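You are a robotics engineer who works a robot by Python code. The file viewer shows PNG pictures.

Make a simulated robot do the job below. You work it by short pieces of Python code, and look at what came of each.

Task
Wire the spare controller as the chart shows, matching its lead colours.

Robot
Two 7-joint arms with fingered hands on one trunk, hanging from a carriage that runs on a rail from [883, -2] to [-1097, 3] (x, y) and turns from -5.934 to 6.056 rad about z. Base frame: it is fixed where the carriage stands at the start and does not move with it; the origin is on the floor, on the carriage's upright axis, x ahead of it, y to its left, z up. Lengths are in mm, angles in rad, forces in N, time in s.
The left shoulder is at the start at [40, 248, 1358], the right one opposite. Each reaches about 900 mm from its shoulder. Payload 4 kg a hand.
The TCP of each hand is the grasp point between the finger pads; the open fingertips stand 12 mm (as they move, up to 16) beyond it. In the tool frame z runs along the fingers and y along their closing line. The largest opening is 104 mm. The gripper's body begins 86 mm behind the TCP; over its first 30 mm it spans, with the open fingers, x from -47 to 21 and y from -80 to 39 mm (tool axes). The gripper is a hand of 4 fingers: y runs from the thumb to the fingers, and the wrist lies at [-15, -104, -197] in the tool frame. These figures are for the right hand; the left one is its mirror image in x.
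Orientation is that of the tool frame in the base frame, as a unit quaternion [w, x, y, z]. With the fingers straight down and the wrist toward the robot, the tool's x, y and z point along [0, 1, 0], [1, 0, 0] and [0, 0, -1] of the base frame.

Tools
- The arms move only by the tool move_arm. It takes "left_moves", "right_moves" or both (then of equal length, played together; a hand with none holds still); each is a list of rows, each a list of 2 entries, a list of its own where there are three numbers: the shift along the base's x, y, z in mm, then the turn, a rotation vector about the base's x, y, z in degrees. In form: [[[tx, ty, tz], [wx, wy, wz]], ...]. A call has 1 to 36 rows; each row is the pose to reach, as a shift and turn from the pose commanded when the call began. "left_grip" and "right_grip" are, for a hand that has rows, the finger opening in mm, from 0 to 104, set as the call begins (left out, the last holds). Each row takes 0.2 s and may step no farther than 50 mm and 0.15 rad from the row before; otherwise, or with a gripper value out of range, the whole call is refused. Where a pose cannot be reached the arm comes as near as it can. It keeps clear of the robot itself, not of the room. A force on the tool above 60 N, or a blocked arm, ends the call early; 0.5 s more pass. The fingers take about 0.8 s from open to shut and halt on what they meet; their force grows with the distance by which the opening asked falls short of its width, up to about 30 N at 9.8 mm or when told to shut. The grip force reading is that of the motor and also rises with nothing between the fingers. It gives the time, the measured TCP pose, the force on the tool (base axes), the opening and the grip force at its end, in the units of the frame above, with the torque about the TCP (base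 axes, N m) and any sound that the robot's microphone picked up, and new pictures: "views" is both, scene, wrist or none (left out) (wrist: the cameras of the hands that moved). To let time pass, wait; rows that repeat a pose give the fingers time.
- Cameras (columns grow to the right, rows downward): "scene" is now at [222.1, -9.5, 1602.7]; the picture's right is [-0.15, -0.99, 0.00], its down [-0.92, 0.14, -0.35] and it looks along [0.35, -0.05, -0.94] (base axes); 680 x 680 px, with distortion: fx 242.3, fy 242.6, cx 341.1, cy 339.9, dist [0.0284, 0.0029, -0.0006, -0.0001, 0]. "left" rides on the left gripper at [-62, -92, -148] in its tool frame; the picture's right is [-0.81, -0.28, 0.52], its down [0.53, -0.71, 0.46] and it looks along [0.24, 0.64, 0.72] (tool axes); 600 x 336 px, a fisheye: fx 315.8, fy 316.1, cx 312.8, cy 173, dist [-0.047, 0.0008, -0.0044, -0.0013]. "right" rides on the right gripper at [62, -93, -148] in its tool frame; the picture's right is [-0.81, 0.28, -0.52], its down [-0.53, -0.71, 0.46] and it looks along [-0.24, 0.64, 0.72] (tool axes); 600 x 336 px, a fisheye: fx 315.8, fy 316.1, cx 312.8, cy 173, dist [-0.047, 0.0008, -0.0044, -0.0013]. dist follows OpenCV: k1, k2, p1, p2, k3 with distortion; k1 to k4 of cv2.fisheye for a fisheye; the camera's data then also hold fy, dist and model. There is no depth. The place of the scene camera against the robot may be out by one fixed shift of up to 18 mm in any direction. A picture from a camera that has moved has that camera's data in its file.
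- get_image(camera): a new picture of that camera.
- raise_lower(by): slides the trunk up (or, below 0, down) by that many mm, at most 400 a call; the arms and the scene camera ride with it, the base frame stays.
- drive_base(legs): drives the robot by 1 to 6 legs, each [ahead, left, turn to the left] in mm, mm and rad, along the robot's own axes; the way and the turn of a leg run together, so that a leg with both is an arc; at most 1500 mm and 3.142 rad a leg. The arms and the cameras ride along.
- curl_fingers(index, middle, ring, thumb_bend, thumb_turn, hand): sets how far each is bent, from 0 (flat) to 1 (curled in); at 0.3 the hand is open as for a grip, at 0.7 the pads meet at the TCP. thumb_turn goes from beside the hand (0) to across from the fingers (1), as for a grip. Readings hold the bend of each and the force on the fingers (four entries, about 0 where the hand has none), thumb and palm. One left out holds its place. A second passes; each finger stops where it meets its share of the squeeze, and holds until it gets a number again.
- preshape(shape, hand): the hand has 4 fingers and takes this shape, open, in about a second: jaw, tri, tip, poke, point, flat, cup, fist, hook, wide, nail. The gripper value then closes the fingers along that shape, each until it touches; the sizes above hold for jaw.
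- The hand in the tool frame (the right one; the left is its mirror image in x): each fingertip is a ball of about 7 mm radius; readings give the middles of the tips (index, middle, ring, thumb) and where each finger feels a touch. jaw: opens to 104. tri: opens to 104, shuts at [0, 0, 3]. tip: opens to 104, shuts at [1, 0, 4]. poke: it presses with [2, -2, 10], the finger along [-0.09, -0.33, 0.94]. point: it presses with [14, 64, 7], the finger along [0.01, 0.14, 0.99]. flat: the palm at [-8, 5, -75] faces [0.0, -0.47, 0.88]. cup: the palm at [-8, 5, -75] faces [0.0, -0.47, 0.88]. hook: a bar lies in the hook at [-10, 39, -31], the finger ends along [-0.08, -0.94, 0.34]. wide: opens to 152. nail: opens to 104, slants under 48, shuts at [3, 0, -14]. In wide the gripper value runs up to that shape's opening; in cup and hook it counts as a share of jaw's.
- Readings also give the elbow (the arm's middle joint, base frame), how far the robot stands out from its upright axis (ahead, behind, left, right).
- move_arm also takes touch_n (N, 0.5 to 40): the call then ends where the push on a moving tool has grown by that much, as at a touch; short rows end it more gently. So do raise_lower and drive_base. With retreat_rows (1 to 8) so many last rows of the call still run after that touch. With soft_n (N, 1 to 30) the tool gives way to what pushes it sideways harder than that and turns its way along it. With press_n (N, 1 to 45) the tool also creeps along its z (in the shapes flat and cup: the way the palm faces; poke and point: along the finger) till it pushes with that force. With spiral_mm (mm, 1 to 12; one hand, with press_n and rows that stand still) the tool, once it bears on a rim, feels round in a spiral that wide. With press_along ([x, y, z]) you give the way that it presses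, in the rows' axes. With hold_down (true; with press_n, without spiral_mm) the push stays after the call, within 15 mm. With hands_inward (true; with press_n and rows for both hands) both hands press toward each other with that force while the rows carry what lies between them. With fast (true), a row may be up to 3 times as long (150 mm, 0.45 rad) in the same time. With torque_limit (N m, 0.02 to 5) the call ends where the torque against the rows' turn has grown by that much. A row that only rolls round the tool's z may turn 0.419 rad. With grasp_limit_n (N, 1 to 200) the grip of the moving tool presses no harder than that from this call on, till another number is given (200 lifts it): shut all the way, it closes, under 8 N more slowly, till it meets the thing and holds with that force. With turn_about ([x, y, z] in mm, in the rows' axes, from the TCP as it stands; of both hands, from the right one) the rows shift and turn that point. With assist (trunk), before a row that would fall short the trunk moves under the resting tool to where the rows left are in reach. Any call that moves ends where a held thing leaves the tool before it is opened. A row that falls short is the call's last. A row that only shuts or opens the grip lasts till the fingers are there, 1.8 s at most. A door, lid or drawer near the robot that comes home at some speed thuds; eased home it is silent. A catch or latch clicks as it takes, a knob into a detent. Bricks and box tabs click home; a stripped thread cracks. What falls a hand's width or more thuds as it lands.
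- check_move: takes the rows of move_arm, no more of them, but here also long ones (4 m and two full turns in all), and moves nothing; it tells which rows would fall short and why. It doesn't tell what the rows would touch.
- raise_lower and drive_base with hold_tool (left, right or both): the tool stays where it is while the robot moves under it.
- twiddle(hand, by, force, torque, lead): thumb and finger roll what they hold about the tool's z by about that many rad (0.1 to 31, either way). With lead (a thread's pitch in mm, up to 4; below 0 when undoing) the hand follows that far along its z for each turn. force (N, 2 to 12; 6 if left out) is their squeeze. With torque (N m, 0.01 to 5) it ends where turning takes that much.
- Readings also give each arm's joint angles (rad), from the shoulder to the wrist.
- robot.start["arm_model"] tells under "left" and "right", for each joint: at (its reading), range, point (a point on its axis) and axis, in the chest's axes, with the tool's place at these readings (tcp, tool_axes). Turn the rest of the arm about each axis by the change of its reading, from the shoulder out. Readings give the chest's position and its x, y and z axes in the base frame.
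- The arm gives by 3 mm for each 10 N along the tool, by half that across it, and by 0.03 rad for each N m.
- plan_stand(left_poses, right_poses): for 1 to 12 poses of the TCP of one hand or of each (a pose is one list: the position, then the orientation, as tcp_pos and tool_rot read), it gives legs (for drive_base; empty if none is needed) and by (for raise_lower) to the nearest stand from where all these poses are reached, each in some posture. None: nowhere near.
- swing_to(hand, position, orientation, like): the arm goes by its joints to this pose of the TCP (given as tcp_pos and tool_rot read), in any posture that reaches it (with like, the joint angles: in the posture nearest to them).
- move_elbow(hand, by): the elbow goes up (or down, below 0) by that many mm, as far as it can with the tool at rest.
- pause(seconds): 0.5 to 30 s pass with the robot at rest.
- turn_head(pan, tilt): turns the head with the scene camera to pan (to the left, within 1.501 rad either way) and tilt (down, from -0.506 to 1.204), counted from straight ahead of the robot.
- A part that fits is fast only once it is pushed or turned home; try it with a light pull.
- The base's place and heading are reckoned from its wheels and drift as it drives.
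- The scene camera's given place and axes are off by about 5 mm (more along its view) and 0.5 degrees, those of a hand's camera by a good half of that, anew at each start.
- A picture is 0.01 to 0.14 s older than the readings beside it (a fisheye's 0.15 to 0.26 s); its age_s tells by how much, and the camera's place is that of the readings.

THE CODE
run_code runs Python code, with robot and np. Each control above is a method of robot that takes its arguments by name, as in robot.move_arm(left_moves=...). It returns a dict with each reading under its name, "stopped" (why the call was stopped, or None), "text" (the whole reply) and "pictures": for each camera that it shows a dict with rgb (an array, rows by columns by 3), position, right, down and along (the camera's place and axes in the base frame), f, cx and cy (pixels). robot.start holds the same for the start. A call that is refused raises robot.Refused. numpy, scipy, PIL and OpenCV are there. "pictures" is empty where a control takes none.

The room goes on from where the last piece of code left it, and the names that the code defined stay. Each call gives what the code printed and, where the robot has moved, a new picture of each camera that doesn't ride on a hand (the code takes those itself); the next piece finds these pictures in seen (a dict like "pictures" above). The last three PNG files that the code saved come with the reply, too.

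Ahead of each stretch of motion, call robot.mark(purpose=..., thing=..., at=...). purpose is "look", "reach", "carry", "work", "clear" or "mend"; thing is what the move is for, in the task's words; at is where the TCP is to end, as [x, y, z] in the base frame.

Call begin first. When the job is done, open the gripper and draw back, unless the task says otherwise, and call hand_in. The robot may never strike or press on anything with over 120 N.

Request:
begin()

```text
The code runs in /workdir/runs/start0.
time: 0.0
left_tcp_pos: [492.0, 211.4, 1071.5]
left_tool_rot: [0.0, 0.707, 0.707, 0.0]
left_contact_force: [0.6, 0.8, -0.1]
left_ft_torque: [0.01, 0.0, 0.0]
left_grip_width: 104.0
left_gripper_force: 0.0
left_shape: jaw
left_bend: [0.3, 0.3, 0.3, 0.3, 0.97]
left_finger forces: [0.1, 0.0, 0.1, 0.0, 0.0, 0.0]
left_fingertips: [[-6.3, 57.2, 2.6], [11.3, 59.7, 3.7], [27.7, 59.9, -0.6], [0.5, -59.0, 1.8]]
left_joint angles: [0.175, 0.232, -0.164, 2.21, 0.129, -1.702, 0.271]
left_elbow: [125.4, 318.6, 1051.2]
right_tcp_pos: [583.1, -256.3, 1064.0]
right_tool_rot: [0.0, 0.707, 0.707, 0.0]
right_contact_force: [0.4, 0.2, -0.2]
right_ft_torque: [-0.01, 0.01, 0.04]
right_grip_width: 103.5
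right_gripper_force: 0.1
right_shape: jaw
right_bend: [0.3, 0.3, 0.3, 0.3, 0.97]
right_finger forces: [0.1, 0.0, 0.0, 0.0, 0.0, 0.0]
right_fingertips: [[6.4, 58.1, 2.8], [-11.5, 59.4, 3.4], [-27.6, 58.9, -0.4], [0.1, -58.6, 2.4]]
right_joint angles: [0.696, 0.869, -0.752, 1.881, 0.661, -1.304, 0.742]
right_elbow: [203.2, -482.5, 1199.6]
trunk travel left (down, up): [-480.0, 283.0]
robot x, y, heading: [1.3, 0.8, -0.004]
stands out: [658.0, 94.0, 381.0, 566.0]
chest position: [0.3, -0.1, 1357.9]
chest axes: [[1.0, 0.0, 0.0], [0.0, 1.0, 0.0], [0.0, 0.0, 1.0]]
head pan, tilt: [-0.152, 1.21]
at 0 s; pictures: scene
```

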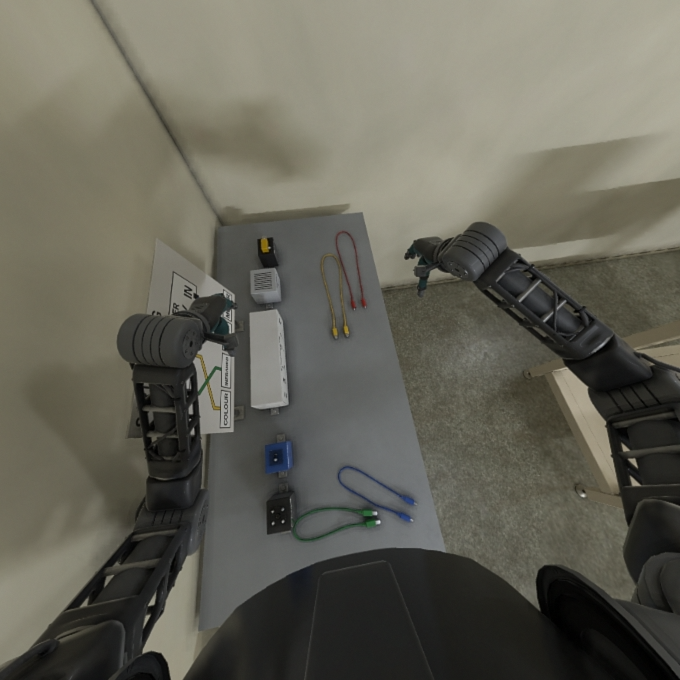

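```python
import numpy as np, cv2, json
from PIL import Image
s=robot.start
print(s.keys())
for k,v in s.items():
    if k not in('pictures','text'): print(k,v)
p=s['pictures']['scene']
print({k:v for k,v in p.items() if k!='rgb'})
im=Image.fromarray(p['rgb'])
im.crop((110,200,460,570)).resize((1400,1480),Image.LANCZOS).save('a.png')
```

```text
dict_keys(['stopped', 'text', 'time', 'left_tcp_pos', 'left_tool_rot', 'left_contact_force', 'left_ft_torque', 'left_grip_width', 'left_gripper_force', 'left_shape', 'left_bend', 'left_finger forces', 'left_fingertips', 'left_joint angles', 'left_elbow', 'right_tcp_pos', 'right_tool_rot', 'right_contact_force', 'right_ft_torque', 'right_grip_width', 'right_gripper_force', 'right_shape', 'right_bend', 'right_finger forces', 'right_fingertips', 'right_joint angles', 'right_elbow', 'trunk travel left (down, up)', 'robot x, y, heading', 'stands out', 'chest position', 'chest axes', 'head pan, tilt', 'pictures', 'arm_model'])
stopped None
time 0.0
left_tcp_pos [492.0, 211.4, 1071.5]
left_tool_rot [0.0, 0.707, 0.707, 0.0]
left_contact_force [0.6, 0.8, -0.1]
left_ft_torque [0.01, 0.0, 0.0]
left_grip_width 104.0
left_gripper_force 0.0
left_shape jaw
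left_bend [0.3, 0.3, 0.3, 0.3, 0.97]
left_finger forces [0.1, 0.0, 0.1, 0.0, 0.0, 0.0]
left_fingertips [[-6.3, 57.2, 2.6], [11.3, 59.7, 3.7], [27.7, 59.9, -0.6], [0.5, -59.0, 1.8]]
left_joint angles [0.175, 0.232, -0.164, 2.21, 0.129, -1.702, 0.271]
left_elbow [125.4, 318.6, 1051.2]
right_tcp_pos [583.1, -256.3, 1064.0]
right_tool_rot [0.0, 0.707, 0.707, 0.0]
right_contact_force [0.4, 0.2, -0.2]
right_ft_torque [-0.01, 0.01, 0.04]
right_grip_width 103.5
right_gripper_force 0.1
right_shape jaw
right_bend [0.3, 0.3, 0.3, 0.3, 0.97]
right_finger forces [0.1, 0.0, 0.0, 0.0, 0.0, 0.0]
right_fingertips [[6.4, 58.1, 2.8], [-11.5, 59.4, 3.4], [-27.6, 58.9, -0.4], [0.1, -58.6, 2.4]]
right_joint angles [0.696, 0.869, -0.752, 1.881, 0.661, -1.304, 0.742]
right_elbow [203.2, -482.5, 1199.6]
trunk travel left (down, up) [-480.0, 283.0]
robot x, y, heading [1.3, 0.8, -0.004]
stands out [658.0, 94.0, 381.0, 566.0]
chest position [0.3, -0.1, 1357.9]
chest axes [[1.0, 0.0, 0.0], [0.0, 1.0, 0.0], [0.0, 0.0, 1.0]]
head pan, tilt [-0.152, 1.21]
arm_model {'left': {'at': [0.17471, 0.23213, -0.16476, 2.20959, 0.12915, -1.70205, 0.27088], 'range': [[-1.15192, 2.96706], [-0.40143, 2.56563], [-2.56563, 2.56563], [0.03491, 2.51327], [-2.86234, 2.86234], [-2.00713, 2.00713], [-3.00197, 3.00197]], 'point': [[40.0, 176.5, 0.0], [40.0, 248.3, 0.0], [56.5, 270.7, -93.3], [124.9, 318.0, -306.8], [224.0, 290.9, -251.6], [387.6, 227.5, -89.3], [420.7, 227.5, -133.2]], 'axis': [[0.0, -1.0, 0.0], [0.9848, 0.0, 0.1738], [-0.1691, -0.23, 0.9584], [-0.122, -0.96, -0.2519], [-0.6843, 0.2652, -0.6793], [-0.2136, -0.9636, -0.161], [-0.6017, -0.0001, 0.7988]], 'slides': [False, False, False, False, False, False, False], 'tcp': [492.0, 212.5, -286.5], 'tool_axes': [[-0.0001, 1.0, 0.0001], [1.0, 0.0001, -0.0002], [-0.0002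, 0.0001, -1.0]]}, 'right': {'at': [0.69674, 0.8697, -0.75189, 1.88077, 0.66131, -1.30306, 0.74246], 'range': [[-1.15192, 2.96706], [-0.40143, 2.56563], [-2.56563, 2.56563], [0.03491, 2.51327], [-2.86234, 2.86234], [-2.00713, 2.00713], [-3.00197, 3.00197]], 'point': [[40.0, -176.5, 0.0], [40.0, -248.3, 0.0], [80.3, -322.6, -48.1], [201.8, -482.7, -158.4], [304.1, -427.5, -148.0], [477.6, -271.5, -96.3], [510.7, -271.5, -140.3]], 'axis': [[0.0, -1.0, 0.0], [-0.767, 0.0, -0.6417], [0.4139, -0.7641, -0.4948], [0.1657, -0.4712, 0.8663], [0.7262, 0.6526, 0.216], [0.5405, -0.7362, 0.4072], [0.6018, 0.0001, -0.7986]], 'slides': [False, False, False, False, False, False, False], 'tcp': [582.1, -256.5, -293.6], 'tool_axes': [[-0.0008, 1.0, -0.0004], [1.0, 0.0008, 0.0], [0.0, -0.0004, -1.0]]}}
{'position': array([ 222.1,   -9.5, 1602.7]), 'right': array([-0.1518, -0.9884,  0.    ]), 'down': array([-0.9246,  0.142 , -0.3535]), 'along': array([ 0.3494, -0.0536, -0.9354]), 'f': 242.3, 'cx': 341.1, 'cy': 339.9, 'fy': 242.6, 'dist': array([ 0.0284,  0.0029, -0.0006, -0.0001,  0.    ]), 'model': 'radial', 'age_s': 0.119}
at 0 s; pictures: a.png
```

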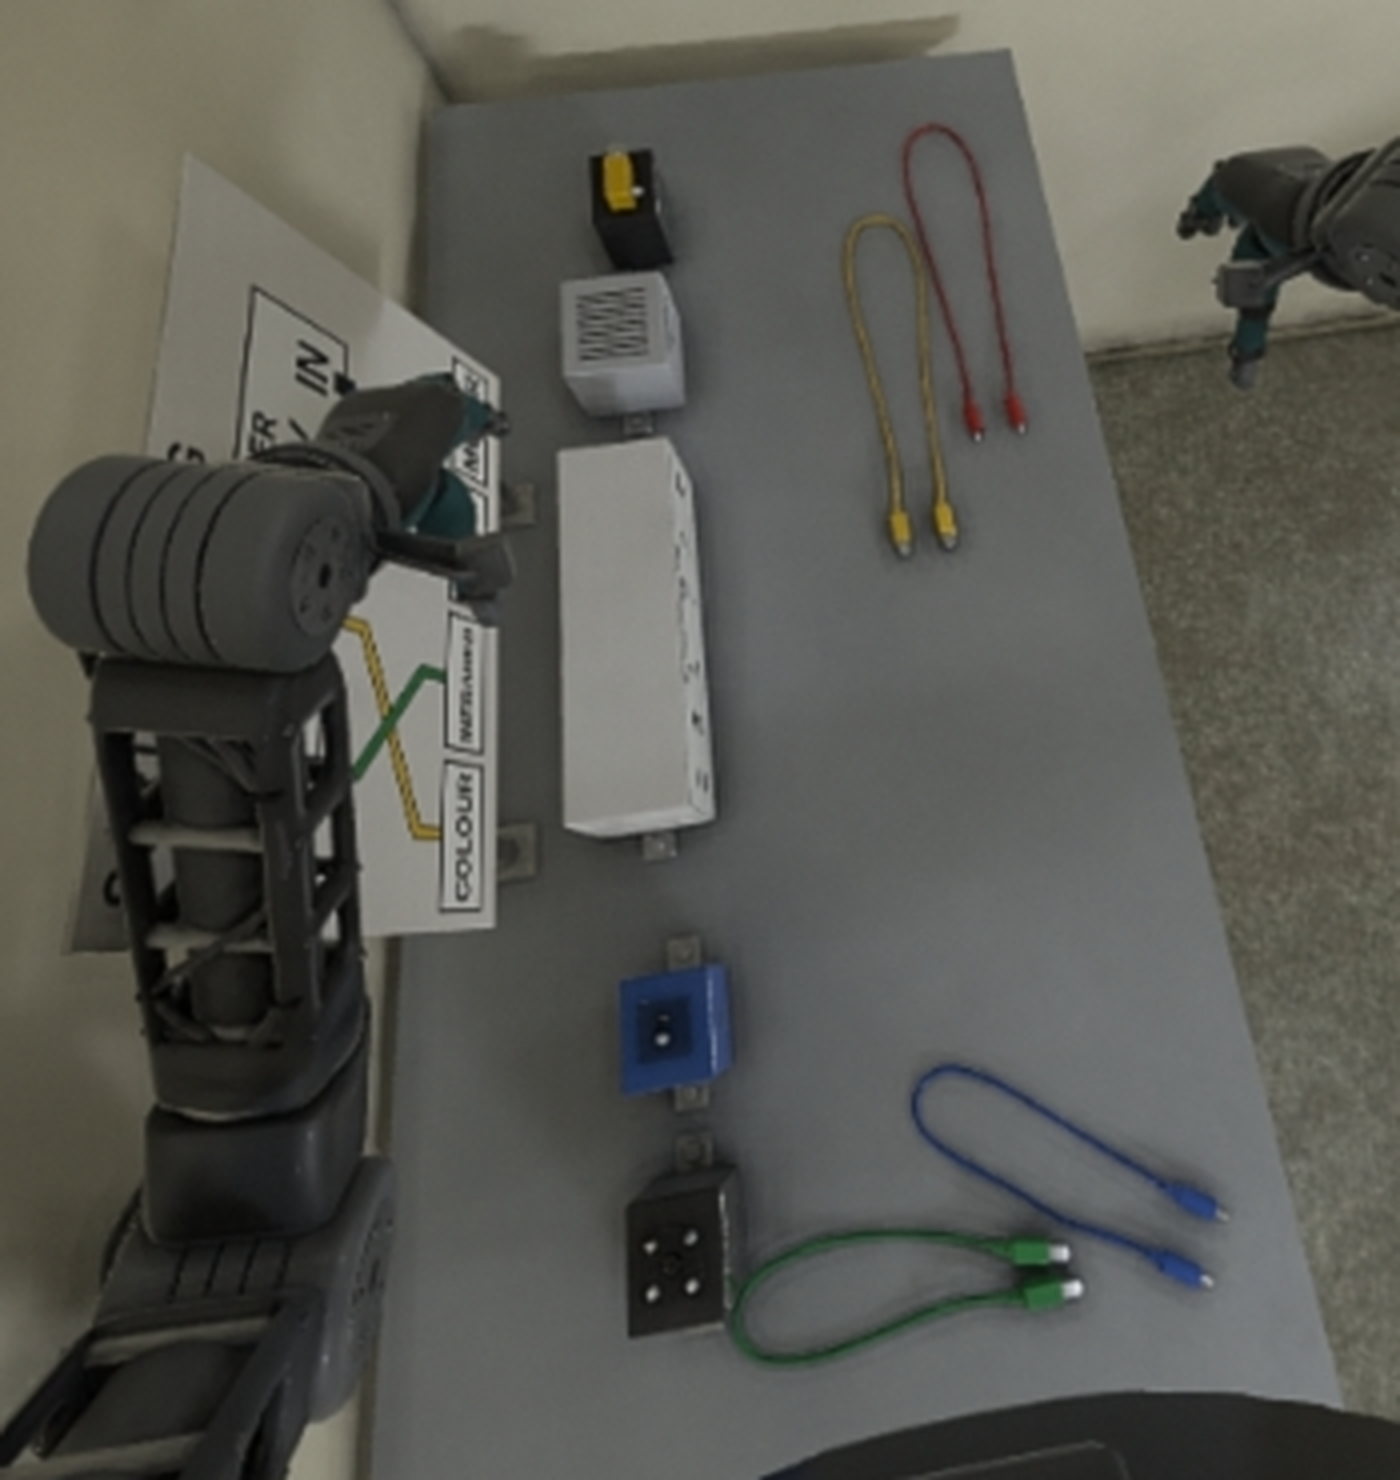

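```python
def g(cam):
    r=robot.get_image(camera=cam)
    return r
r=g('left'); print(r.keys()); print(r.get('text'))
L0=r['pictures']['left']
r=g('right'); R0=r['pictures']['right']
for P in (L0,R0): print({k:v for k,v in P.items() if k!='rgb'})
Image.fromarray(L0['rgb']).resize((1500,840),Image.LANCZOS).save('l.png')
Image.fromarray(R0['rgb']).resize((1500,840),Image.LANCZOS).save('r.png')
```

```text
dict_keys(['stopped', 'text', 'taken', 'pictures'])
taken
{'position': array([ 399.3,  151. , 1220.2]), 'right': array([-0.2748, -0.8113, -0.516 ]), 'down': array([-0.7139,  0.5317, -0.4557]), 'along': array([ 0.6441,  0.2431, -0.7253]), 'f': 315.8, 'cx': 312.8, 'cy': 173.0, 'fy': 316.1, 'dist': array([-0.047 ,  0.0008, -0.0044, -0.0013]), 'model': 'fisheye', 'age_s': 0.227}
{'position': array([ 489.1, -194.8, 1214.8]), 'right': array([ 0.2762, -0.8098,  0.5176]), 'down': array([-0.7124, -0.5341, -0.4553]), 'along': array([ 0.6451, -0.2429, -0.7244]), 'f': 315.8, 'cx': 312.8, 'cy': 173.0, 'fy': 316.1, 'dist': array([-0.047 ,  0.0008, -0.0044, -0.0013]), 'model': 'fisheye', 'age_s': 0.176}
at 0 s; pictures: l.png, r.png
```

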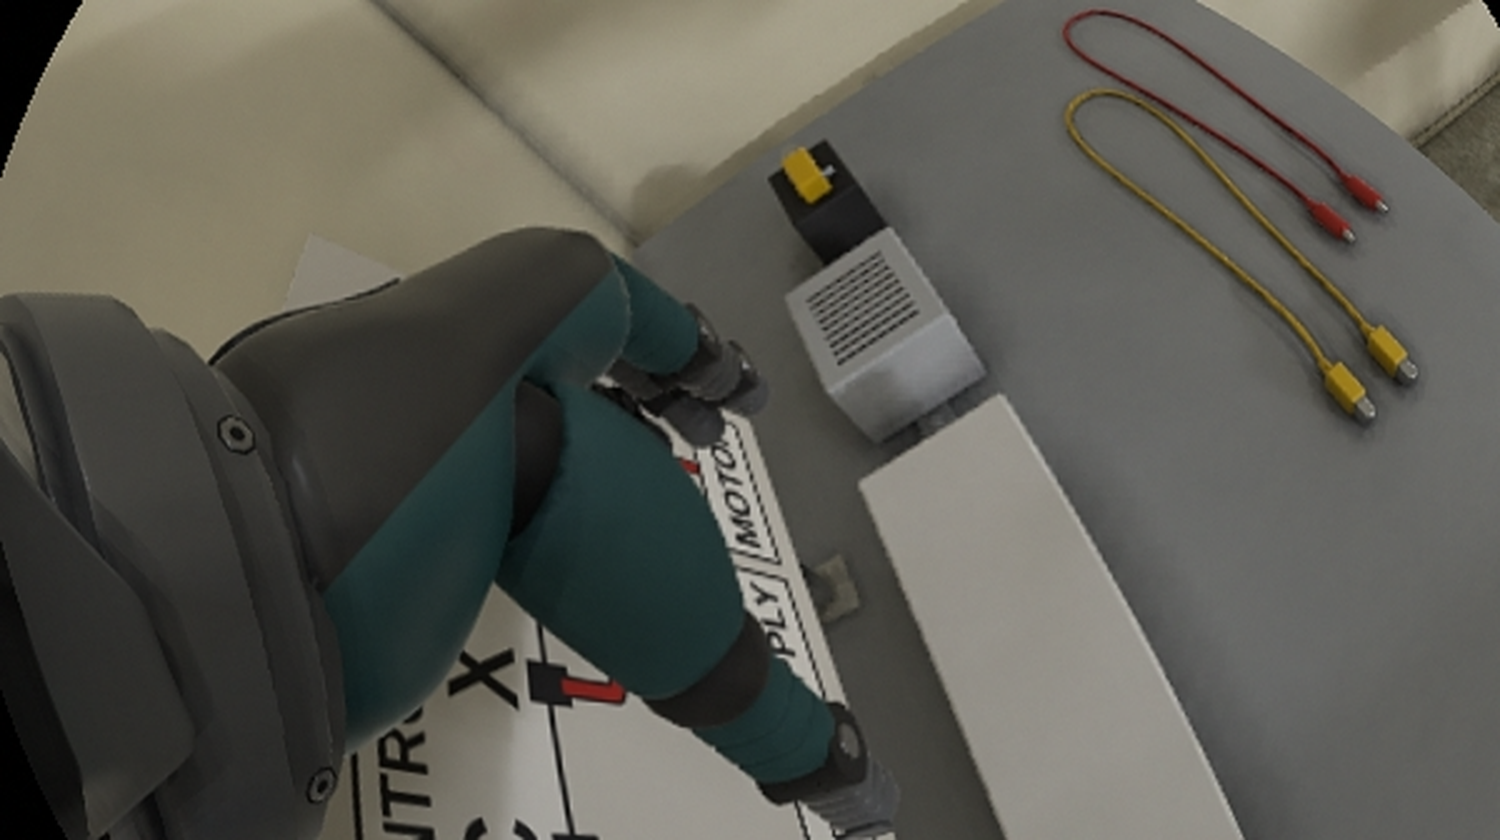

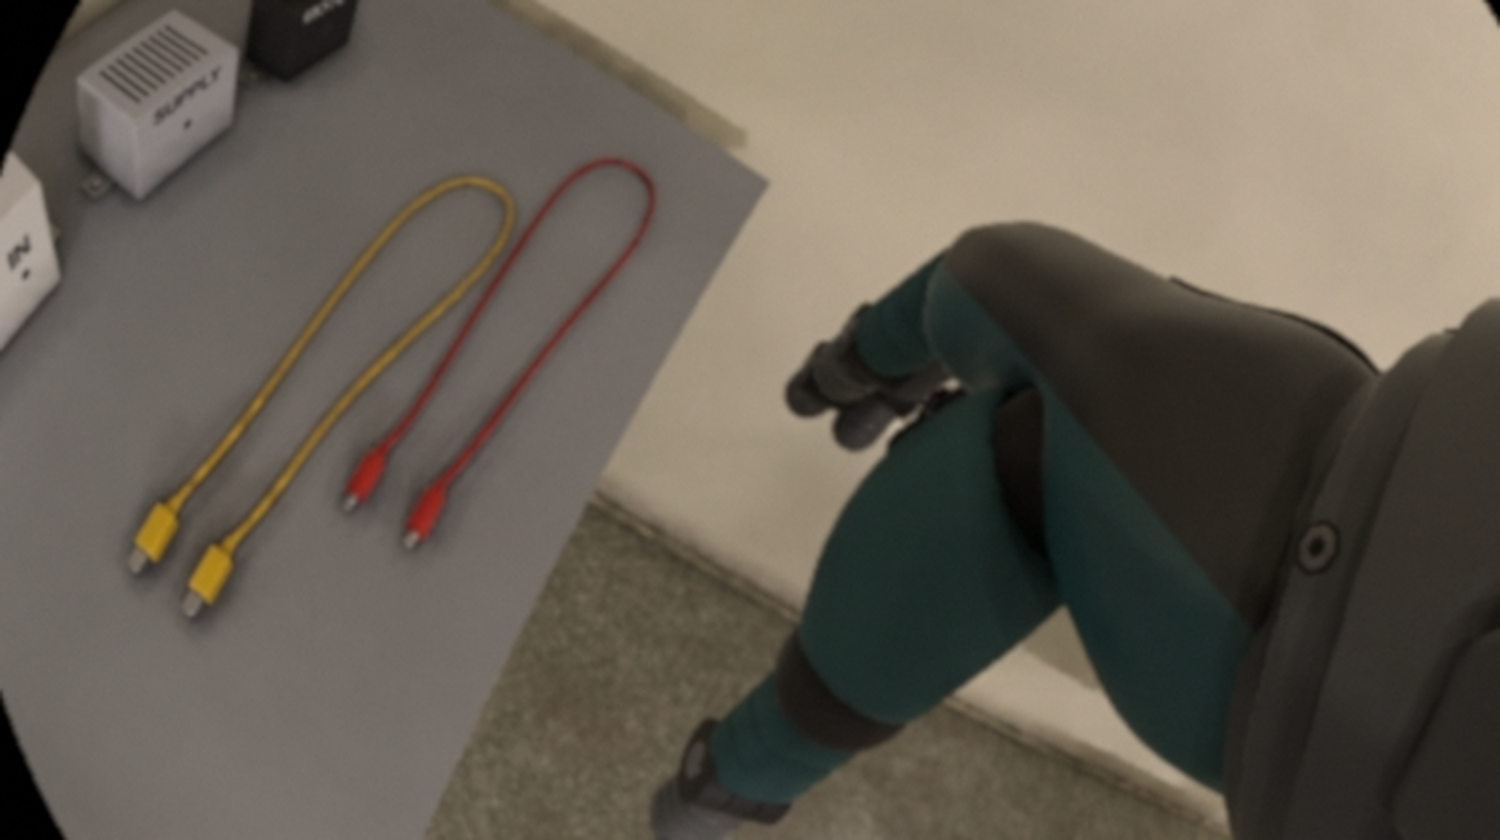

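```python
from scipy.spatial.transform import Rotation as Rot
np.set_printoptions(precision=1,suppress=True,linewidth=150)
def Kof(P): return np.array([[P['f'],0,P['cx']],[0,P.get('fy',P['f']),P['cy']],[0,0,1.]])
def Rof(P):
    M=np.array([P['right'],P['down'],P['along']]).T
    U,_,V=np.linalg.svd(M); return U@V
def ray(P,uv):
    pt=np.array(uv,float).reshape(1,1,2)
    if P['model']=='fisheye': n=cv2.fisheye.undistortPoints(pt,Kof(P),np.array(P['dist'],float))
    else: n=cv2.undistortPointsIter(pt,Kof(P),np.array(P['dist'],float),None,None,(3,100,1e-9))
    d=Rof(P)@np.array([n[0,0,0],n[0,0,1],1.]); return np.array(P['position'],float),d/np.linalg.norm(d)
def proj(P,X):
    X=np.atleast_2d(np.array(X,float)); c=(X-P['position'])@Rof(P)
    if P['model']=='fisheye':
        r=np.hypot(c[:,0],c[:,1]); th=np.arctan2(r,c[:,2]); k=P['dist']
        td=th*(1+k[0]*th**2+k[1]*th**4+k[2]*th**6+k[3]*th**8); s=td/np.maximum(r,1e-9)
        return np.c_[P['f']*c[:,0]*s+P['cx'],P['fy']*c[:,1]*s+P['cy']]
    uv,_=cv2.projectPoints(c.reshape(-1,1,3),np.zeros(3),np.zeros(3),Kof(P),np.array(P['dist'],float)); return uv.reshape(-1,2)
def onplane(P,uv,ax,val):
    o,d=ray(P,uv); return o+d*(val-o[ax])/d[ax]
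def tri(*obs):
    A=np.zeros((3,3));b=np.zeros(3);rs=[ray(P,uv) for P,uv in obs]
    for o,d in rs:
        M=np.eye(3)-np.outer(d,d);A+=M;b+=M@o
    X=np.linalg.solve(A,b)
    return X,[round(float(np.linalg.norm(np.cross(X-o,d))),1) for o,d in rs]
S0=s['pictures']['scene']
def sc(u,v): return (110+u/4-.5,200+v/4-.5)
def h(u,v): return (u/2.5-.5,v/2.5-.5)
pts={'Y1':(sc(901,525),h(1345,385),h(157,531)),'Y2':(sc(945,517),h(1386,349),h(211,574)),'R1':(sc(973,415),h(1329,219),h(367,474)),'R2':(sc(1015,410),h(1362,191),h(427,511))}
for k,(a,b,c) in pts.items():
    print(k,tri((S0,a),(L0,b),(R0,c)),tri((L0,b),(R0,c)))
print('ctrl top far right',tri((S0,sc(668,438)),(L0,h(1002,394))))
print('ctrl top far left',tri((S0,sc(558,452)),(L0,h(860,484))))
print('supply top near right',tri((S0,sc(670,347)),(L0,h(947,313)),(R0,h(137,130))))
print('table corner',tri((S0,sc(1010,48)),(R0,h(768,183))))
```

```text
Y1 (array([556.5, -35.6, 813.6]), [3.0, 2.8, 1.2]) (array([557.2, -34.3, 814.5]), [1.5, 1.5])
Y2 (array([558.2, -75.2, 812.3]), [2.8, 2.8, 1.5]) (array([558.7, -73.8, 813.1]), [1.7, 1.7])
R1 (array([ 657.6, -117.2,  809.3]), [3.3, 2.0, 1.6]) (array([ 658.3, -115.7,  810.2]), [0.5, 0.5])
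R2 (array([ 659.3, -157.3,  808.1]), [4.3, 2.6, 1.9]) (array([ 660.5, -155.8,  809.6]), [0.6, 0.6])
ctrl top far right (array([627.7, 143.7, 894.7]), [2.3, 2.3])
ctrl top far left (array([614.7, 224.9, 915.6]), [1.1, 1.1])
supply top near right (array([716.6, 142.4, 874.9]), [8.1, 3.1, 5.9])
table corner (array([1071.4, -228.9,  826.4]), [0.8, 0.8])
at 0 s; pictures: none, as the robot has not moved
```

```python
def ortho(P,ax,val,ur,vr,res=1.0,uax=0,vax=1):
    us=np.arange(ur[0],ur[1],res*np.sign(ur[1]-ur[0])); vs=np.arange(vr[0],vr[1],res*np.sign(vr[1]-vr[0]))
    U,V=np.meshgrid(us,vs); X=np.zeros(U.shape+(3,)); X[...,ax]=val; X[...,uax]=U; X[...,vax]=V
    uv=proj(P,X.reshape(-1,3)).reshape(U.shape+(2,)).astype(np.float32)
    return cv2.remap(np.ascontiguousarray(P['rgb']),uv[...,0],uv[...,1],cv2.INTER_CUBIC)
def grid(img,ur,vr,res,step,col=(0,255,255)):
    img=img.copy(); ov=img.copy()
    su=np.sign(ur[1]-ur[0]); sv=np.sign(vr[1]-vr[0])
    for u in np.arange(np.ceil(min(ur)/step)*step,max(ur),step):
        x=int(round((u-ur[0])*su/res)); cv2.line(ov,(x,0),(x,img.shape[0]),col,1); cv2.putText(img,'%g'%u,(x+2,12),0,0.42,col,1)
    for v in np.arange(np.ceil(min(vr)/step)*step,max(vr),step):
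        y=int(round((v-vr[0])*sv/res)); cv2.line(ov,(0,y),(img.shape[1],y),col,1); cv2.putText(img,'%g'%v,(2,y-2),0,0.42,col,1)
    m=(ov!=img).any(2)
    out=img.copy()
    lines=(ov==np.array(col)).all(2)
    out[lines]=(0.75*img[lines]+0.25*np.array(col)).astype(np.uint8)
    return out
im=ortho(S0,2,805,(-400,1200),(600,-400),1.0)
Image.fromarray(grid(im,(-400,1200),(600,-400),1.0,100)).save('a.png')
for n,uv in {'chart bl':sc(494,927),'chart br':sc(500,372),'foot1':sc(520,850),'foot2':sc(520,503),'table back far':sc(435,108),'table near back':(199,630)}.items(): print(n,onplane(S0,uv,2,805))
```

```text
chart bl [275.5 316.5 805. ]
chart br [769.6 313.2 805. ]
foot1 [329.2 297.1 805. ]
foot2 [630.6 296.  805. ]
table back far [1100.8  377.6  805. ]
table near back [-146.4  383.4  805. ]
at 0 s; pictures: a.png
```

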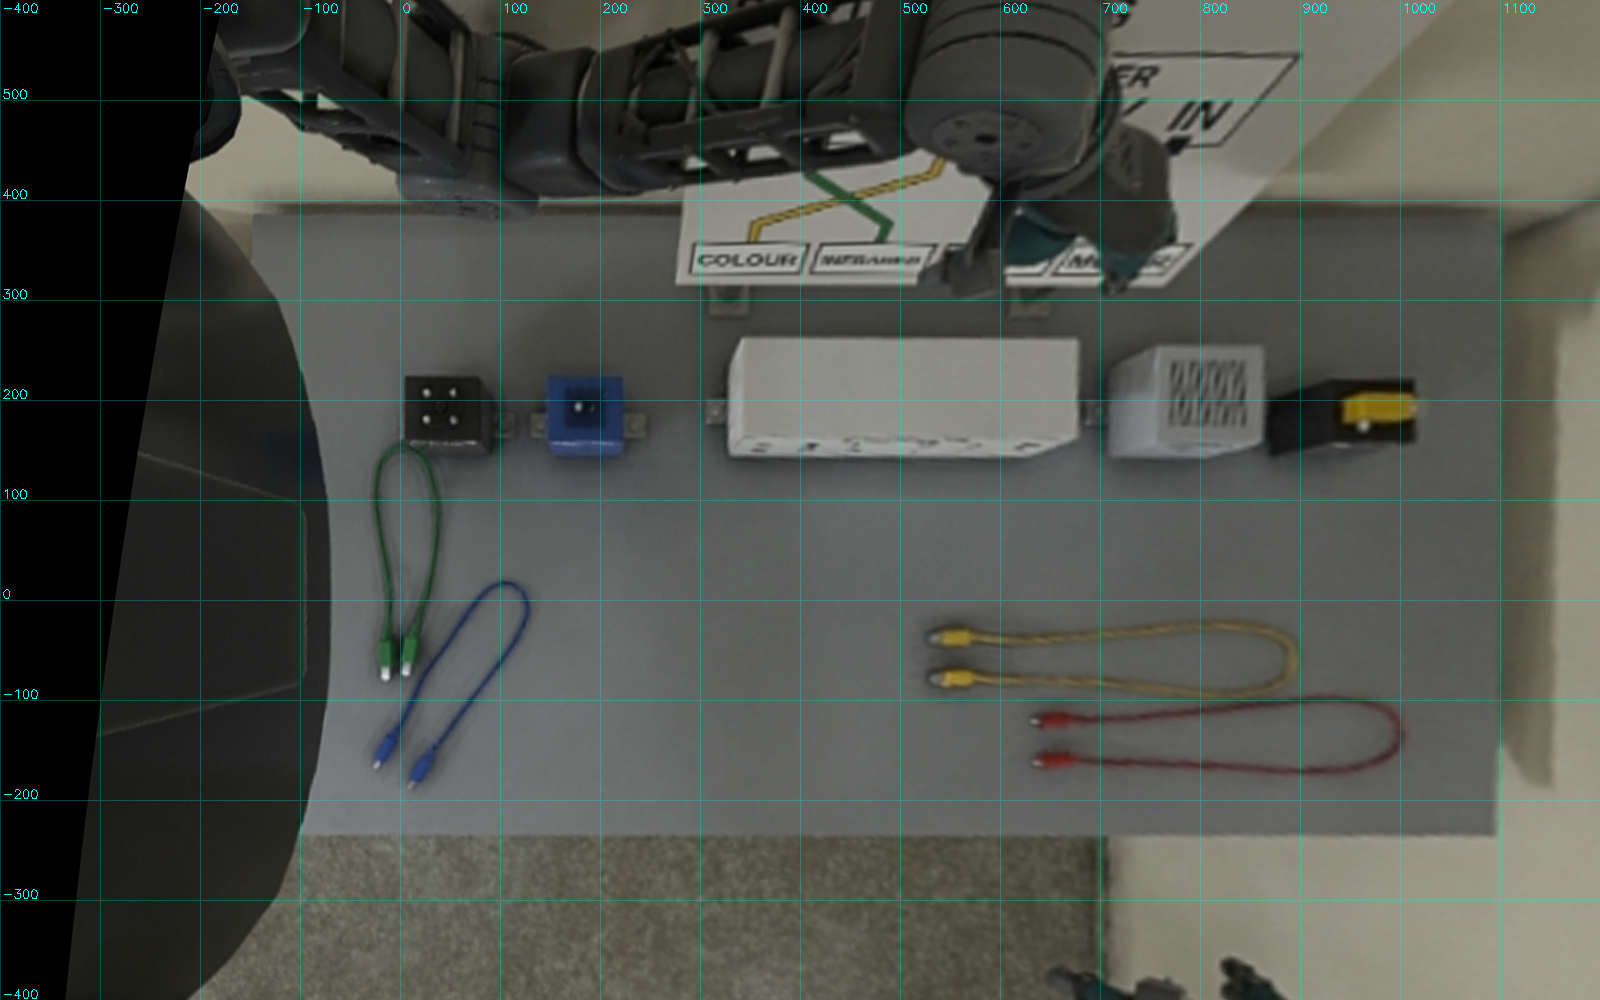

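```python
print('chart top right',tri((S0,sc(188,152)),(L0,h(310,235))))
print('motor top',tri((S0,sc(652,149)),(L0,h(826,141))))
print('motor bot',tri((S0,sc(672,260)),(R0,h(288,80))))
print('supply bot near',tri((S0,sc(686,403)),(L0,h(986,371)),(R0,h(138,198))))
print('ctrl bot far', tri((S0,sc(698,500)),(R0,h(60,282))))
print('IN sock',onplane(R0,h(26,274),1,143),'supply sock',onplane(R0,h(187,124),1,143))
AM=s['arm_model']
def fk(side,q):
    m=AM[side]; R=np.eye(3); t=np.zeros(3); pts=[];axs=[]
    for i in range(7):
        p=np.array(m['point'][i]); a=np.array(m['axis'][i]); a=a/np.linalg.norm(a)
        pts.append(R@p+t); axs.append(R@a)
        Ri=Rot.from_rotvec(a*(q[i]-m['at'][i])).as_matrix()
        t=R@(p-Ri@p)+t; R=R@Ri
    T=np.array(m['tool_axes']).T; U,_,V=np.linalg.svd(T); T=U@V
    return R@np.array(m['tcp'])+t,R@T,np.array(pts),np.array(axs)
def ik(side,p,R,q0,it=100,wq=0.0):
    q=np.array(q0,float); lo,hi=np.array(AM[side]['range']).T
    for _ in range(it):
        P,Rm,pts,axs=fk(side,q)
        e=np.r_[(p-P)/300,Rot.from_matrix(R@Rm.T).as_rotvec()]
        if np.linalg.norm(e)<1e-4: break
        J=np.vstack([np.cross(axs,P-pts).T/300,axs.T])
        W=np.ones(7)
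        for _2 in range(3):
            Jw=J*W; dq=W*(Jw.T@np.linalg.solve(Jw@Jw.T+1e-3*np.eye(6),e))
            bad=((q+dq>hi-0.03)&(dq>0)&(q>hi-0.035))|((q+dq<lo+0.03)&(dq<0)&(q<lo+0.035))
            if not bad.any(): break
            W[bad]=0
        m=np.abs(dq).max()
        if m>0.3: dq*=0.3/m
        q=np.clip(q+dq,lo+0.03,hi-0.03)
    return q,np.linalg.norm(e)
def Rz(d): return Rot.from_euler('z',d,degrees=True).as_matrix()
RD=np.array([[0,1,0],[1,0,0],[0,0,-1.]]).T
def tochest(p,R,cx,hd,cz):
    C=Rz(hd); return C.T@(np.array(p,float)-[cx,0,cz]),C.T@R
np.set_printoptions(precision=2)
for cx,hd in((-400,0),(-300,0),(-200,-30),(-100,-45),(0,-60)):
  for sg in(1,-1):
    q=np.array(AM['right']['at']); out=[]
    p0,R0_=tochest([185,125,835],RD,cx,hd,1358); q,e=ik('right',p0,R0_,q); qs=q.copy()
    for f in np.linspace(0,1,13):
        p,R=tochest(np.array([185,125,835])*(1-f)+f*np.array([0,-50,815]),Rz(180*sg*f)@RD,cx,hd,1358)
        q,e=ik('right',p,R,q); out.append(e)
    print(cx,hd,sg,'err',round(max(out),3),qs,q,fk('right',q)[2][3])
```

```text
chart top right (array([ 695.4,  339.1, 1160.1]), [1.2, 1.2])
motor top (array([951.2, 143.7, 869.7]), [0.3, 0.3])
motor bot (array([869. , 144.1, 812.3]), [1.0, 1.0])
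supply bot near (array([707.8, 142.7, 813.4]), [2.3, 2.1, 0.2])
ctrl bot far (array([620.1, 141.7, 803. ]), [8.7, 8.7])
IN sock [602.7 143.  842.2] supply sock [758.3 143.  843.5]
-400 0 1 err 0.0 [ 0.76 -0.24 -1.17  0.72  0.02 -0.98  1.17] [ 0.95  0.19 -1.61  1.04  1.61 -1.56 -2.29] [ 303.42 -279.15 -189.39]
-400 0 -1 err 0.329 [ 0.76 -0.24 -1.17  0.72  0.02 -0.98  1.17] [ 0.33 -0.37  0.16  1.07 -0.34 -1.98  2.97] [ 167.   -135.07 -277.96]
-300 0 1 err 0.0 [ 0.58 -0.06 -1.26  1.21 -0.09 -1.24  1.28] [ 1.06  0.32 -1.9   1.46  1.73 -1.3  -2.05] [ 311.1  -323.09 -164.69]
-300 0 -1 err 0.342 [ 0.58 -0.06 -1.26  1.21 -0.09 -1.24  1.28] [-0.15 -0.37 -0.05  1.59 -0.32 -1.98  2.97] [  26.42 -128.97 -302.97]
-200 -30 1 err 0.0 [ 0.42 -0.34 -1.56  1.14 -0.16 -1.18  1.15] [ 1.06 -0.12 -2.09  1.38  1.71 -1.38 -2.12] [ 310.02 -182.86 -170.34]
-200 -30 -1 err 0.245 [ 0.42 -0.34 -1.56  1.14 -0.16 -1.18  1.15] [-0.39 -0.37 -0.55  1.62 -0.51 -1.98  2.97] [ -47.74 -116.58 -284.89]
-100 -45 1 err 0.0 [ 0.22 -0.24 -1.74  1.39 -0.29 -1.23  1.05] [ 1.1  -0.25 -2.28  1.57  1.7  -1.28 -2.06] [ 306.19 -145.14 -157.19]
-100 -45 -1 err 0.059 [ 0.22 -0.24 -1.74  1.39 -0.29 -1.23  1.05] [-0.59 -0.37 -0.71  1.62 -0.74 -1.98  2.97] [-104.64 -111.93 -258.25]
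0 -60 1 err 0.0 [ 0.02 -0.01 -1.84  1.65 -0.46 -1.21  0.86] [ 1.12 -0.33 -2.45  1.78  1.6  -1.23 -2.  ] [ 300.76 -125.32 -151.94]
0 -60 -1 err 0.0 [ 0.02 -0.01 -1.84  1.65 -0.46 -1.21  0.86] [-0.74 -0.18 -0.8   1.78 -0.84 -1.97  2.81] [-156.18 -167.43 -247.36]
at 0 s; pictures: none, as the robot has not moved
```

```python
LOG=[]
def show(r,side='right'):
    ks=['time','stopped',side+'_tcp_pos',side+'_tool_rot',side+'_contact_force',side+'_ft_torque',side+'_grip_width',side+'_gripper_force',side+'_bend',side+'_finger forces',side+'_fingertips',side+'_joint angles',side+'_elbow','chest position','robot x, y, heading','stands out']
    for k in ks:
        if k in r: print(k,r[k])
    for k in r:
        if k not in s and k!='text': print('*',k,r[k])
robot.mark(purpose='reach',thing='yellow lead plug',at=[557,-36,818])
r=robot.preshape(shape='tip',hand='right'); show(r); last=r
P=robot.get_image(camera='right')['pictures']['right']
Image.fromarray(P['rgb']).resize((1500,840),Image.LANCZOS).save('r.png')
```

```text
time 0.9
stopped None
right_tcp_pos [583.1, -256.3, 1064.1]
right_tool_rot [0.0, 0.707, 0.707, 0.0]
right_contact_force [-0.4, -0.5, 0.4]
right_ft_torque [-0.01, -0.02, 0.0]
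right_grip_width 103.0
right_gripper_force 0.0
right_bend [0.31, 0.9, 0.92, 0.3, 0.97]
right_finger forces [0.0, 0.1, 0.1, 0.0, 0.0, 0.1]
right_fingertips [[0.4, 57.9, 2.9], [-8.8, -2.7, -42.7], [-25.5, -7.2, -49.8], [0.1, -58.6, 2.4]]
right_joint angles [0.696, 0.869, -0.752, 1.881, 0.661, -1.304, 0.742]
right_elbow [203.2, -482.5, 1199.6]
chest position [0.3, -0.1, 1357.9]
robot x, y, heading [1.3, 0.8, -0.004]
stands out [649.0, 94.0, 381.0, 566.0]
at 1 s; pictures: scene, r.png
```

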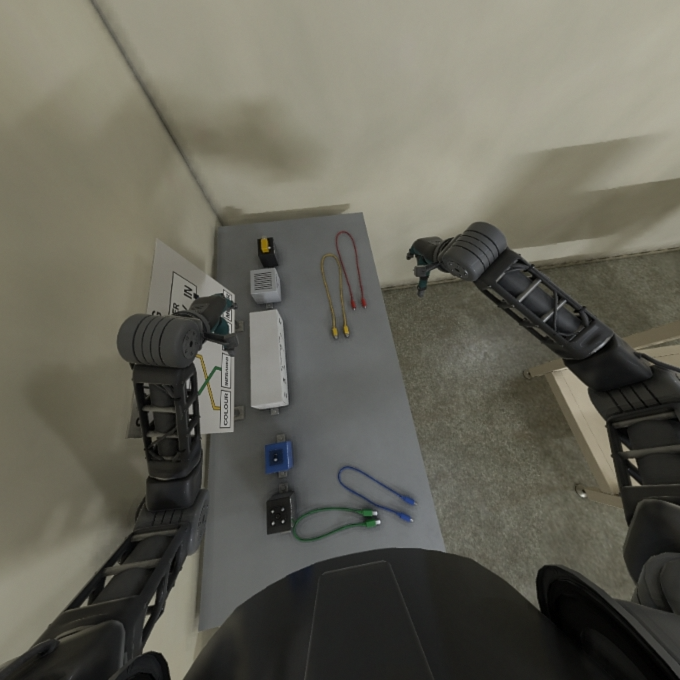

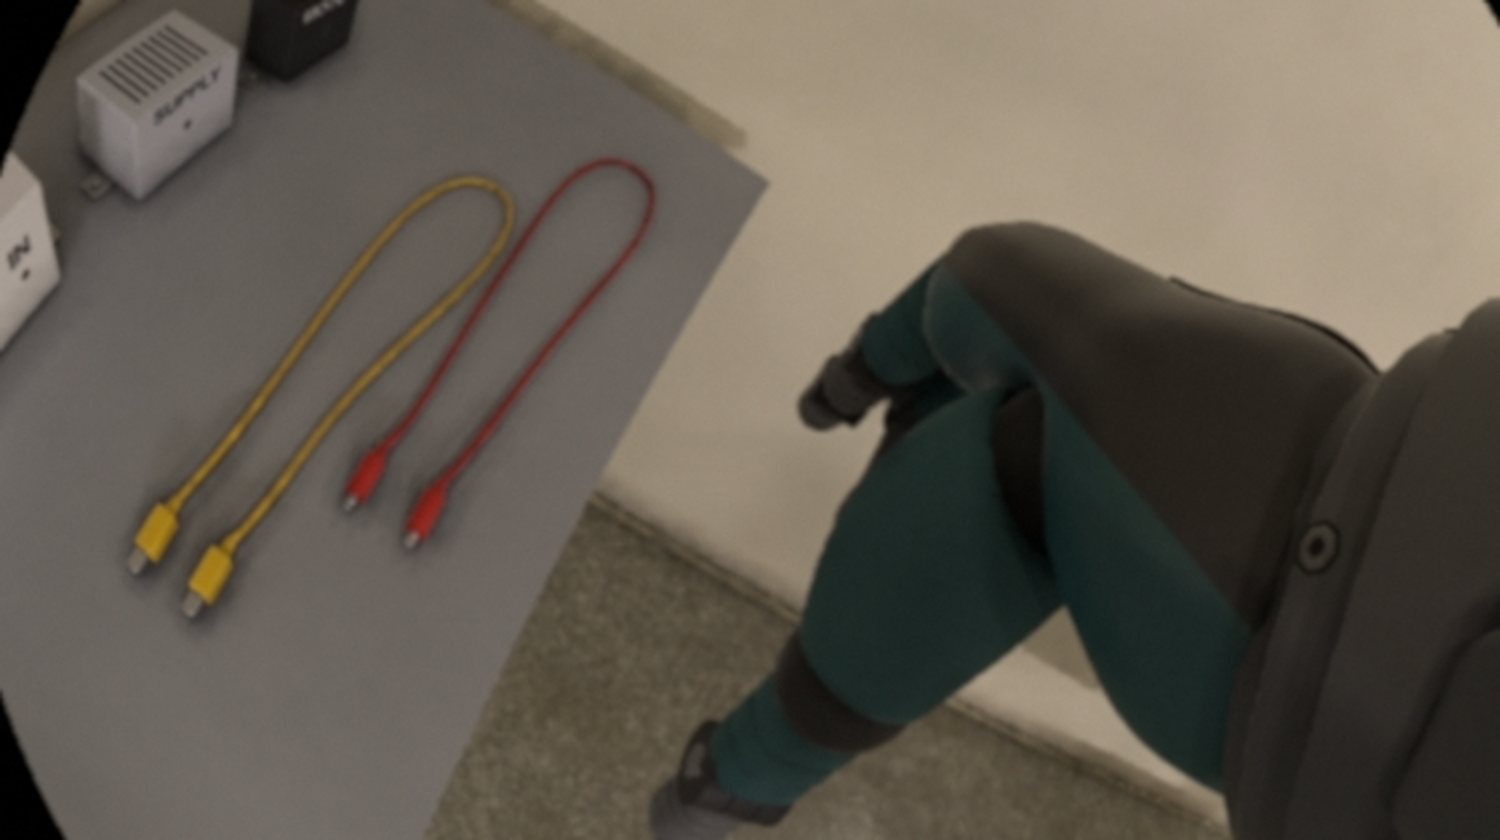

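```python
from scipy.spatial.transform import Slerp
from scipy.interpolate import CubicSpline, PchipInterpolator
def q2R(q): return Rot.from_quat([q[1],q[2],q[3],q[0]]).as_matrix()
def R2q(R):
    x,y,z,w=Rot.from_matrix(R).as_quat(); return [float(w),float(x),float(y),float(z)]
def Rx(d): return Rot.from_euler('x',d,degrees=True).as_matrix()
def Ry(d): return Rot.from_euler('y',d,degrees=True).as_matrix()
def ori(yaw,tilt=25,roll=0):
    # right hand; plug points +Y at yaw 0; hand leans back from the plug's tip by tilt
    return Rz(yaw)@Ry(roll)@Rx(tilt)@RD
CMD={'right':(np.array(s['right_tcp_pos'],float),RD.copy()),'left':(np.array(s['left_tcp_pos'],float),RD.copy())}
def sync(side,r): CMD[side]=(np.array(r[side+'_tcp_pos'],float),q2R(r[side+'_tool_rot']))
def path(side,wps,vmax=40,wmax=0.125,nmin=2,ease=True):
    p0,R0_=CMD[side]
    ps=[p0]+[np.array(w[0],float) for w in wps]; Rs=[R0_]+[w[1] for w in wps]
    d=[max(np.linalg.norm(ps[i+1]-ps[i])/vmax,np.linalg.norm(Rot.from_matrix(Rs[i+1]@Rs[i].T).as_rotvec())/wmax,1e-3) for i in range(len(wps))]
    t=np.r_[0,np.cumsum(d)]
    fp=PchipInterpolator(t,np.array(ps)); fr=Slerp(t,Rot.from_matrix(np.array(Rs)))
    n=max(nmin,int(np.ceil(t[-1])))
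    while True:
        w=np.ones(n)
        if ease and n>=4: w[0]=w[-1]=0.45; w[1]=w[-2]=0.85 if n>5 else 1
        u=np.clip(np.cumsum(w)/w.sum()*t[-1],0,t[-1])
        P=fp(u); Rr=fr(u)
        dp=np.linalg.norm(np.diff(np.vstack([p0,P]),axis=0),axis=1).max()
        Ra=[R0_]+list(Rr.as_matrix()); dr=max(np.linalg.norm(Rot.from_matrix(Ra[i+1]@Ra[i].T).as_rotvec()) for i in range(n))
        if dp<=min(49,vmax*1.2) and dr<=min(0.147,wmax*1.17): break
        n+=1
    rows=[[list(map(float,P[i]-p0)),list(map(float,np.degrees(Rot.from_matrix(Ra[i+1]@R0_.T).as_rotvec())))] for i in range(n)]
    return rows,(ps[-1],Rs[-1])
PIC={}
def snap(name,cam='right',n=4):
    Ps=[robot.get_image(camera=cam)['pictures'][cam] for _ in range(n)]
    P=dict(Ps[-1]); P['rgb']=np.mean([p['rgb'].astype(np.float32) for p in Ps],0).round().astype(np.uint8)
    P['state']={k:v for k,v in last.items() if k not in('pictures','text')}
    PIC[name]=P; return P
def save(P,fn='r.png',z=2.5): Image.fromarray(P['rgb']).resize((int(P['rgb'].shape[1]*z),int(P['rgb'].shape[0]*z)),Image.LANCZOS).save(fn)
def go(wps,side='right',grip=None,check=False,vmax=40,wmax=0.125,nmin=2,hold=0,quiet=False,**kw):
    global last
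    rows,end=path(side,wps,vmax,wmax,nmin); rows+= [rows[-1]]*hold
    if check:
        c=robot.check_move(**{side+'_moves':rows}); print(len(rows),'rows:',c.get('text')); return c
    a={side+'_moves':rows}
    if grip is not None: a[side+'_grip']=grip
    r=robot.move_arm(**a,**kw); last=r; LOG.append(r)
    if r['stopped'] or any(k in kw for k in('press_n','soft_n')): sync(side,r)
    else: CMD[side]=end
    if not quiet:
        show(r,side); print('cmd',end[0],'rot err deg',np.degrees(Rot.from_matrix(q2R(r[side+'_tool_rot'])@end[1].T).as_rotvec()))
    return r
print(ori(90))
c=go([([557,-45,940],ori(90))],check=True)
```

```text
[[-0.91  0.   -0.42]
 [ 0.    1.    0.  ]
 [ 0.42  0.   -0.91]]
13 rows: every row is in reach
right fingertips at the last pose, as now bent (base frame): [[554.0, 13.0, 938.0], [582.0, -48.0, 975.0], [600.0, -52.0, 975.0], [555.0, -104.0, 939.0]]
at 1 s; pictures: scene
```

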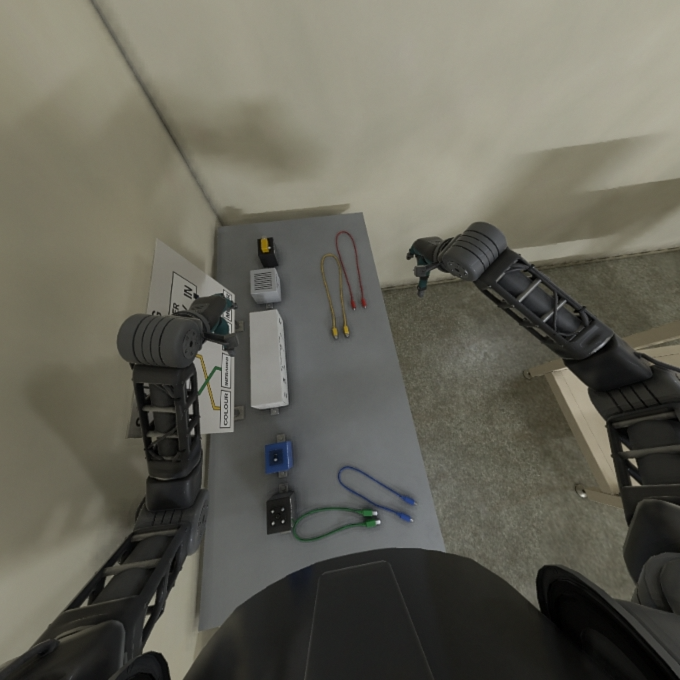

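```python
r=go([([557,-45,930],ori(90))],grip=32)
P=snap('y1a'); save(P)
print({k:v for k,v in P.items() if k not in('rgb','state')})
```

```text
time 4.2
stopped None
right_tcp_pos [555.4, -46.1, 931.9]
right_tool_rot [-0.218, 0.001, 0.976, 0.0]
right_contact_force [0.3, -0.5, 0.6]
right_ft_torque [0.01, -0.04, 0.01]
right_grip_width 30.8
right_gripper_force 0.1
right_bend [0.58, 0.93, 0.95, 0.59, 1.0]
right_finger forces [0.0, 0.0, 0.0, 0.1, 0.0, 0.0]
right_fingertips [[-0.1, 21.8, 4.1], [-9.1, -4.2, -47.1], [-25.3, -6.5, -55.1], [-0.3, -23.8, 3.3]]
right_joint angles [1.025, 0.051, -0.916, 0.478, 1.543, -1.524, -1.197]
right_elbow [329.2, -236.3, 1204.0]
chest position [0.3, -0.2, 1357.9]
robot x, y, heading [1.3, 0.8, -0.004]
stands out [705.0, 94.0, 380.0, 320.0]
* right joints allow a turn about the tool's z of [2.793, 0.0]
cmd [557. -45. 930.] rot err deg [-0.02  0.18 -0.11]
{'position': array([ 562.7, -138. , 1093.3]), 'right': array([0.95, 0.28, 0.12]), 'down': array([ 0.29, -0.71, -0.64]), 'along': array([-0.09,  0.64, -0.76]), 'f': 315.8, 'cx': 312.8, 'cy': 173.0, 'fy': 316.1, 'dist': array([-0.05,  0.  , -0.  , -0.  ]), 'model': 'fisheye', 'age_s': 0.17}
at 4 s; pictures: scene, r.png
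```

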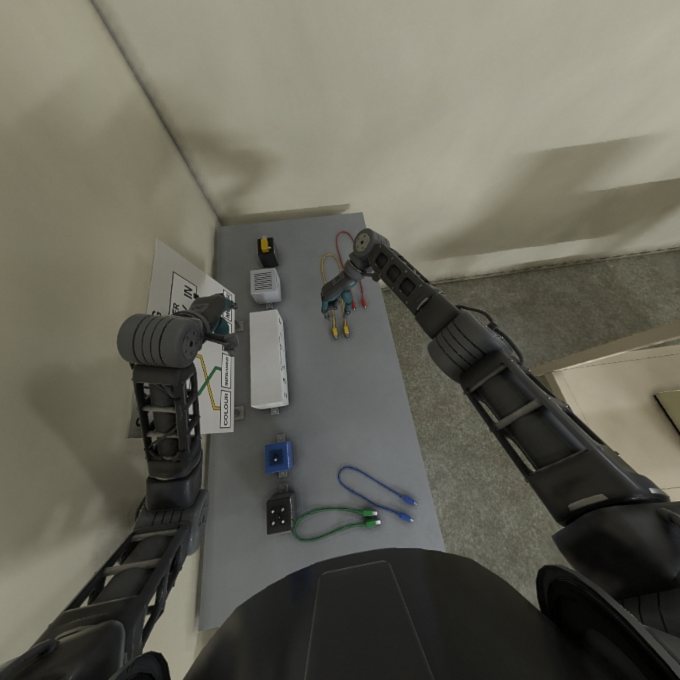

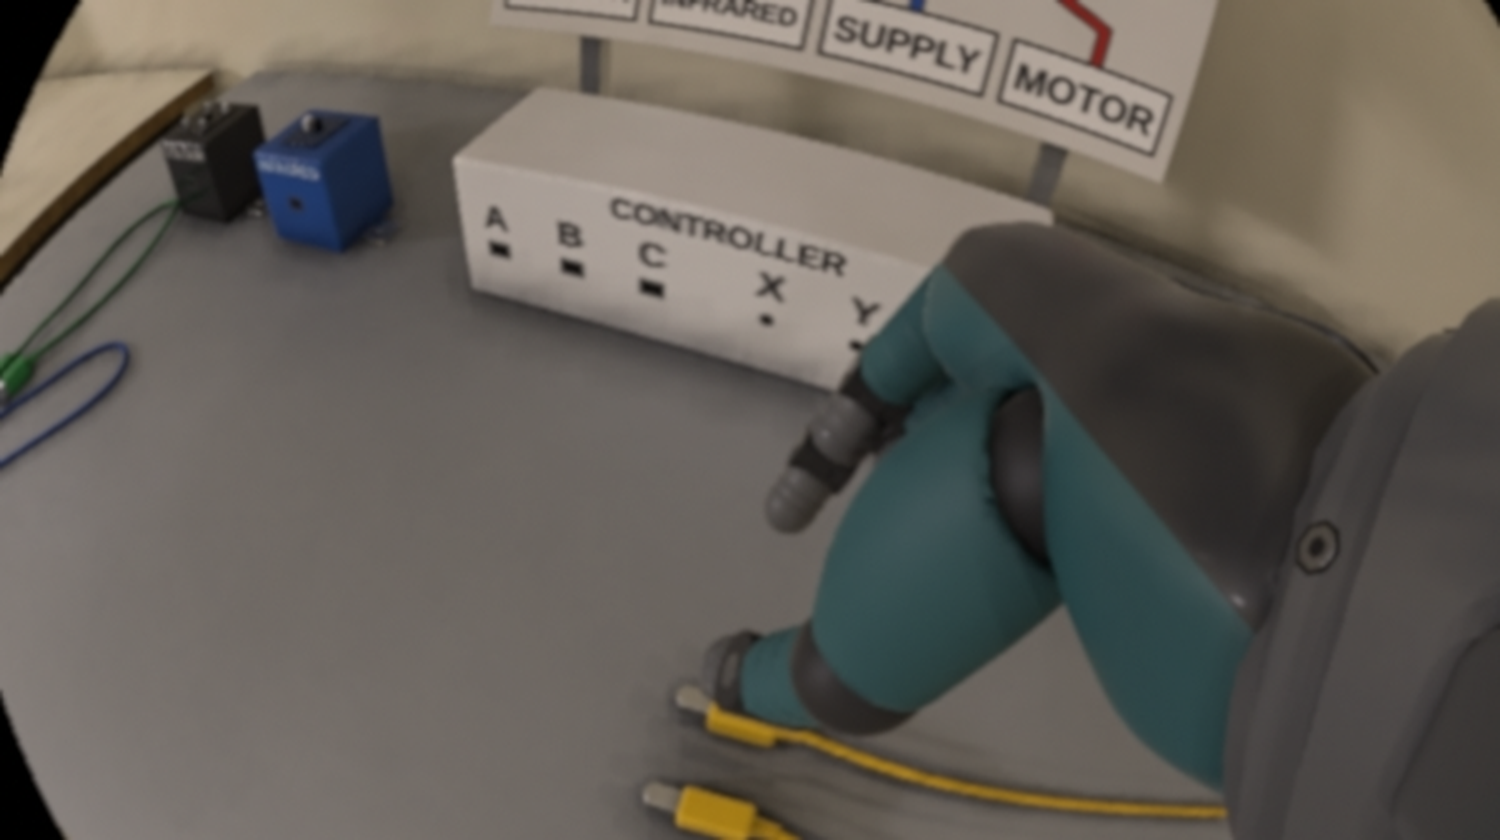

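```python
def crop(P,box,z=8,fn='a.png',marks=None,ret=False):
    x0,y0,x1,y1=[int(v) for v in box]
    im=np.array(Image.fromarray(P['rgb']).crop((x0,y0,x1,y1)).resize(((x1-x0)*z,(y1-y0)*z),Image.BICUBIC))
    if marks is not None:
        for u,v in marks: cv2.drawMarker(im,(int(round((u-x0+.5)*z-.5)),int(round((v-y0+.5)*z-.5))),(0,255,255),cv2.MARKER_CROSS,9,1)
    if ret: return im
    Image.fromarray(im).save(fn)
P=snap('y1a',n=12)
crop(P,(235,255,335,336),12,'a.png')
im=ortho(P,1,143,(310,600),(920,790),0.2,0,2); Image.fromarray(grid(im,(310,600),(920,790),0.2,20)).save('b.png')
Pl=snap('l1','left',8); save(Pl,'l.png')
```

```text
at 4 s; pictures: a.png, b.png, l.png
```

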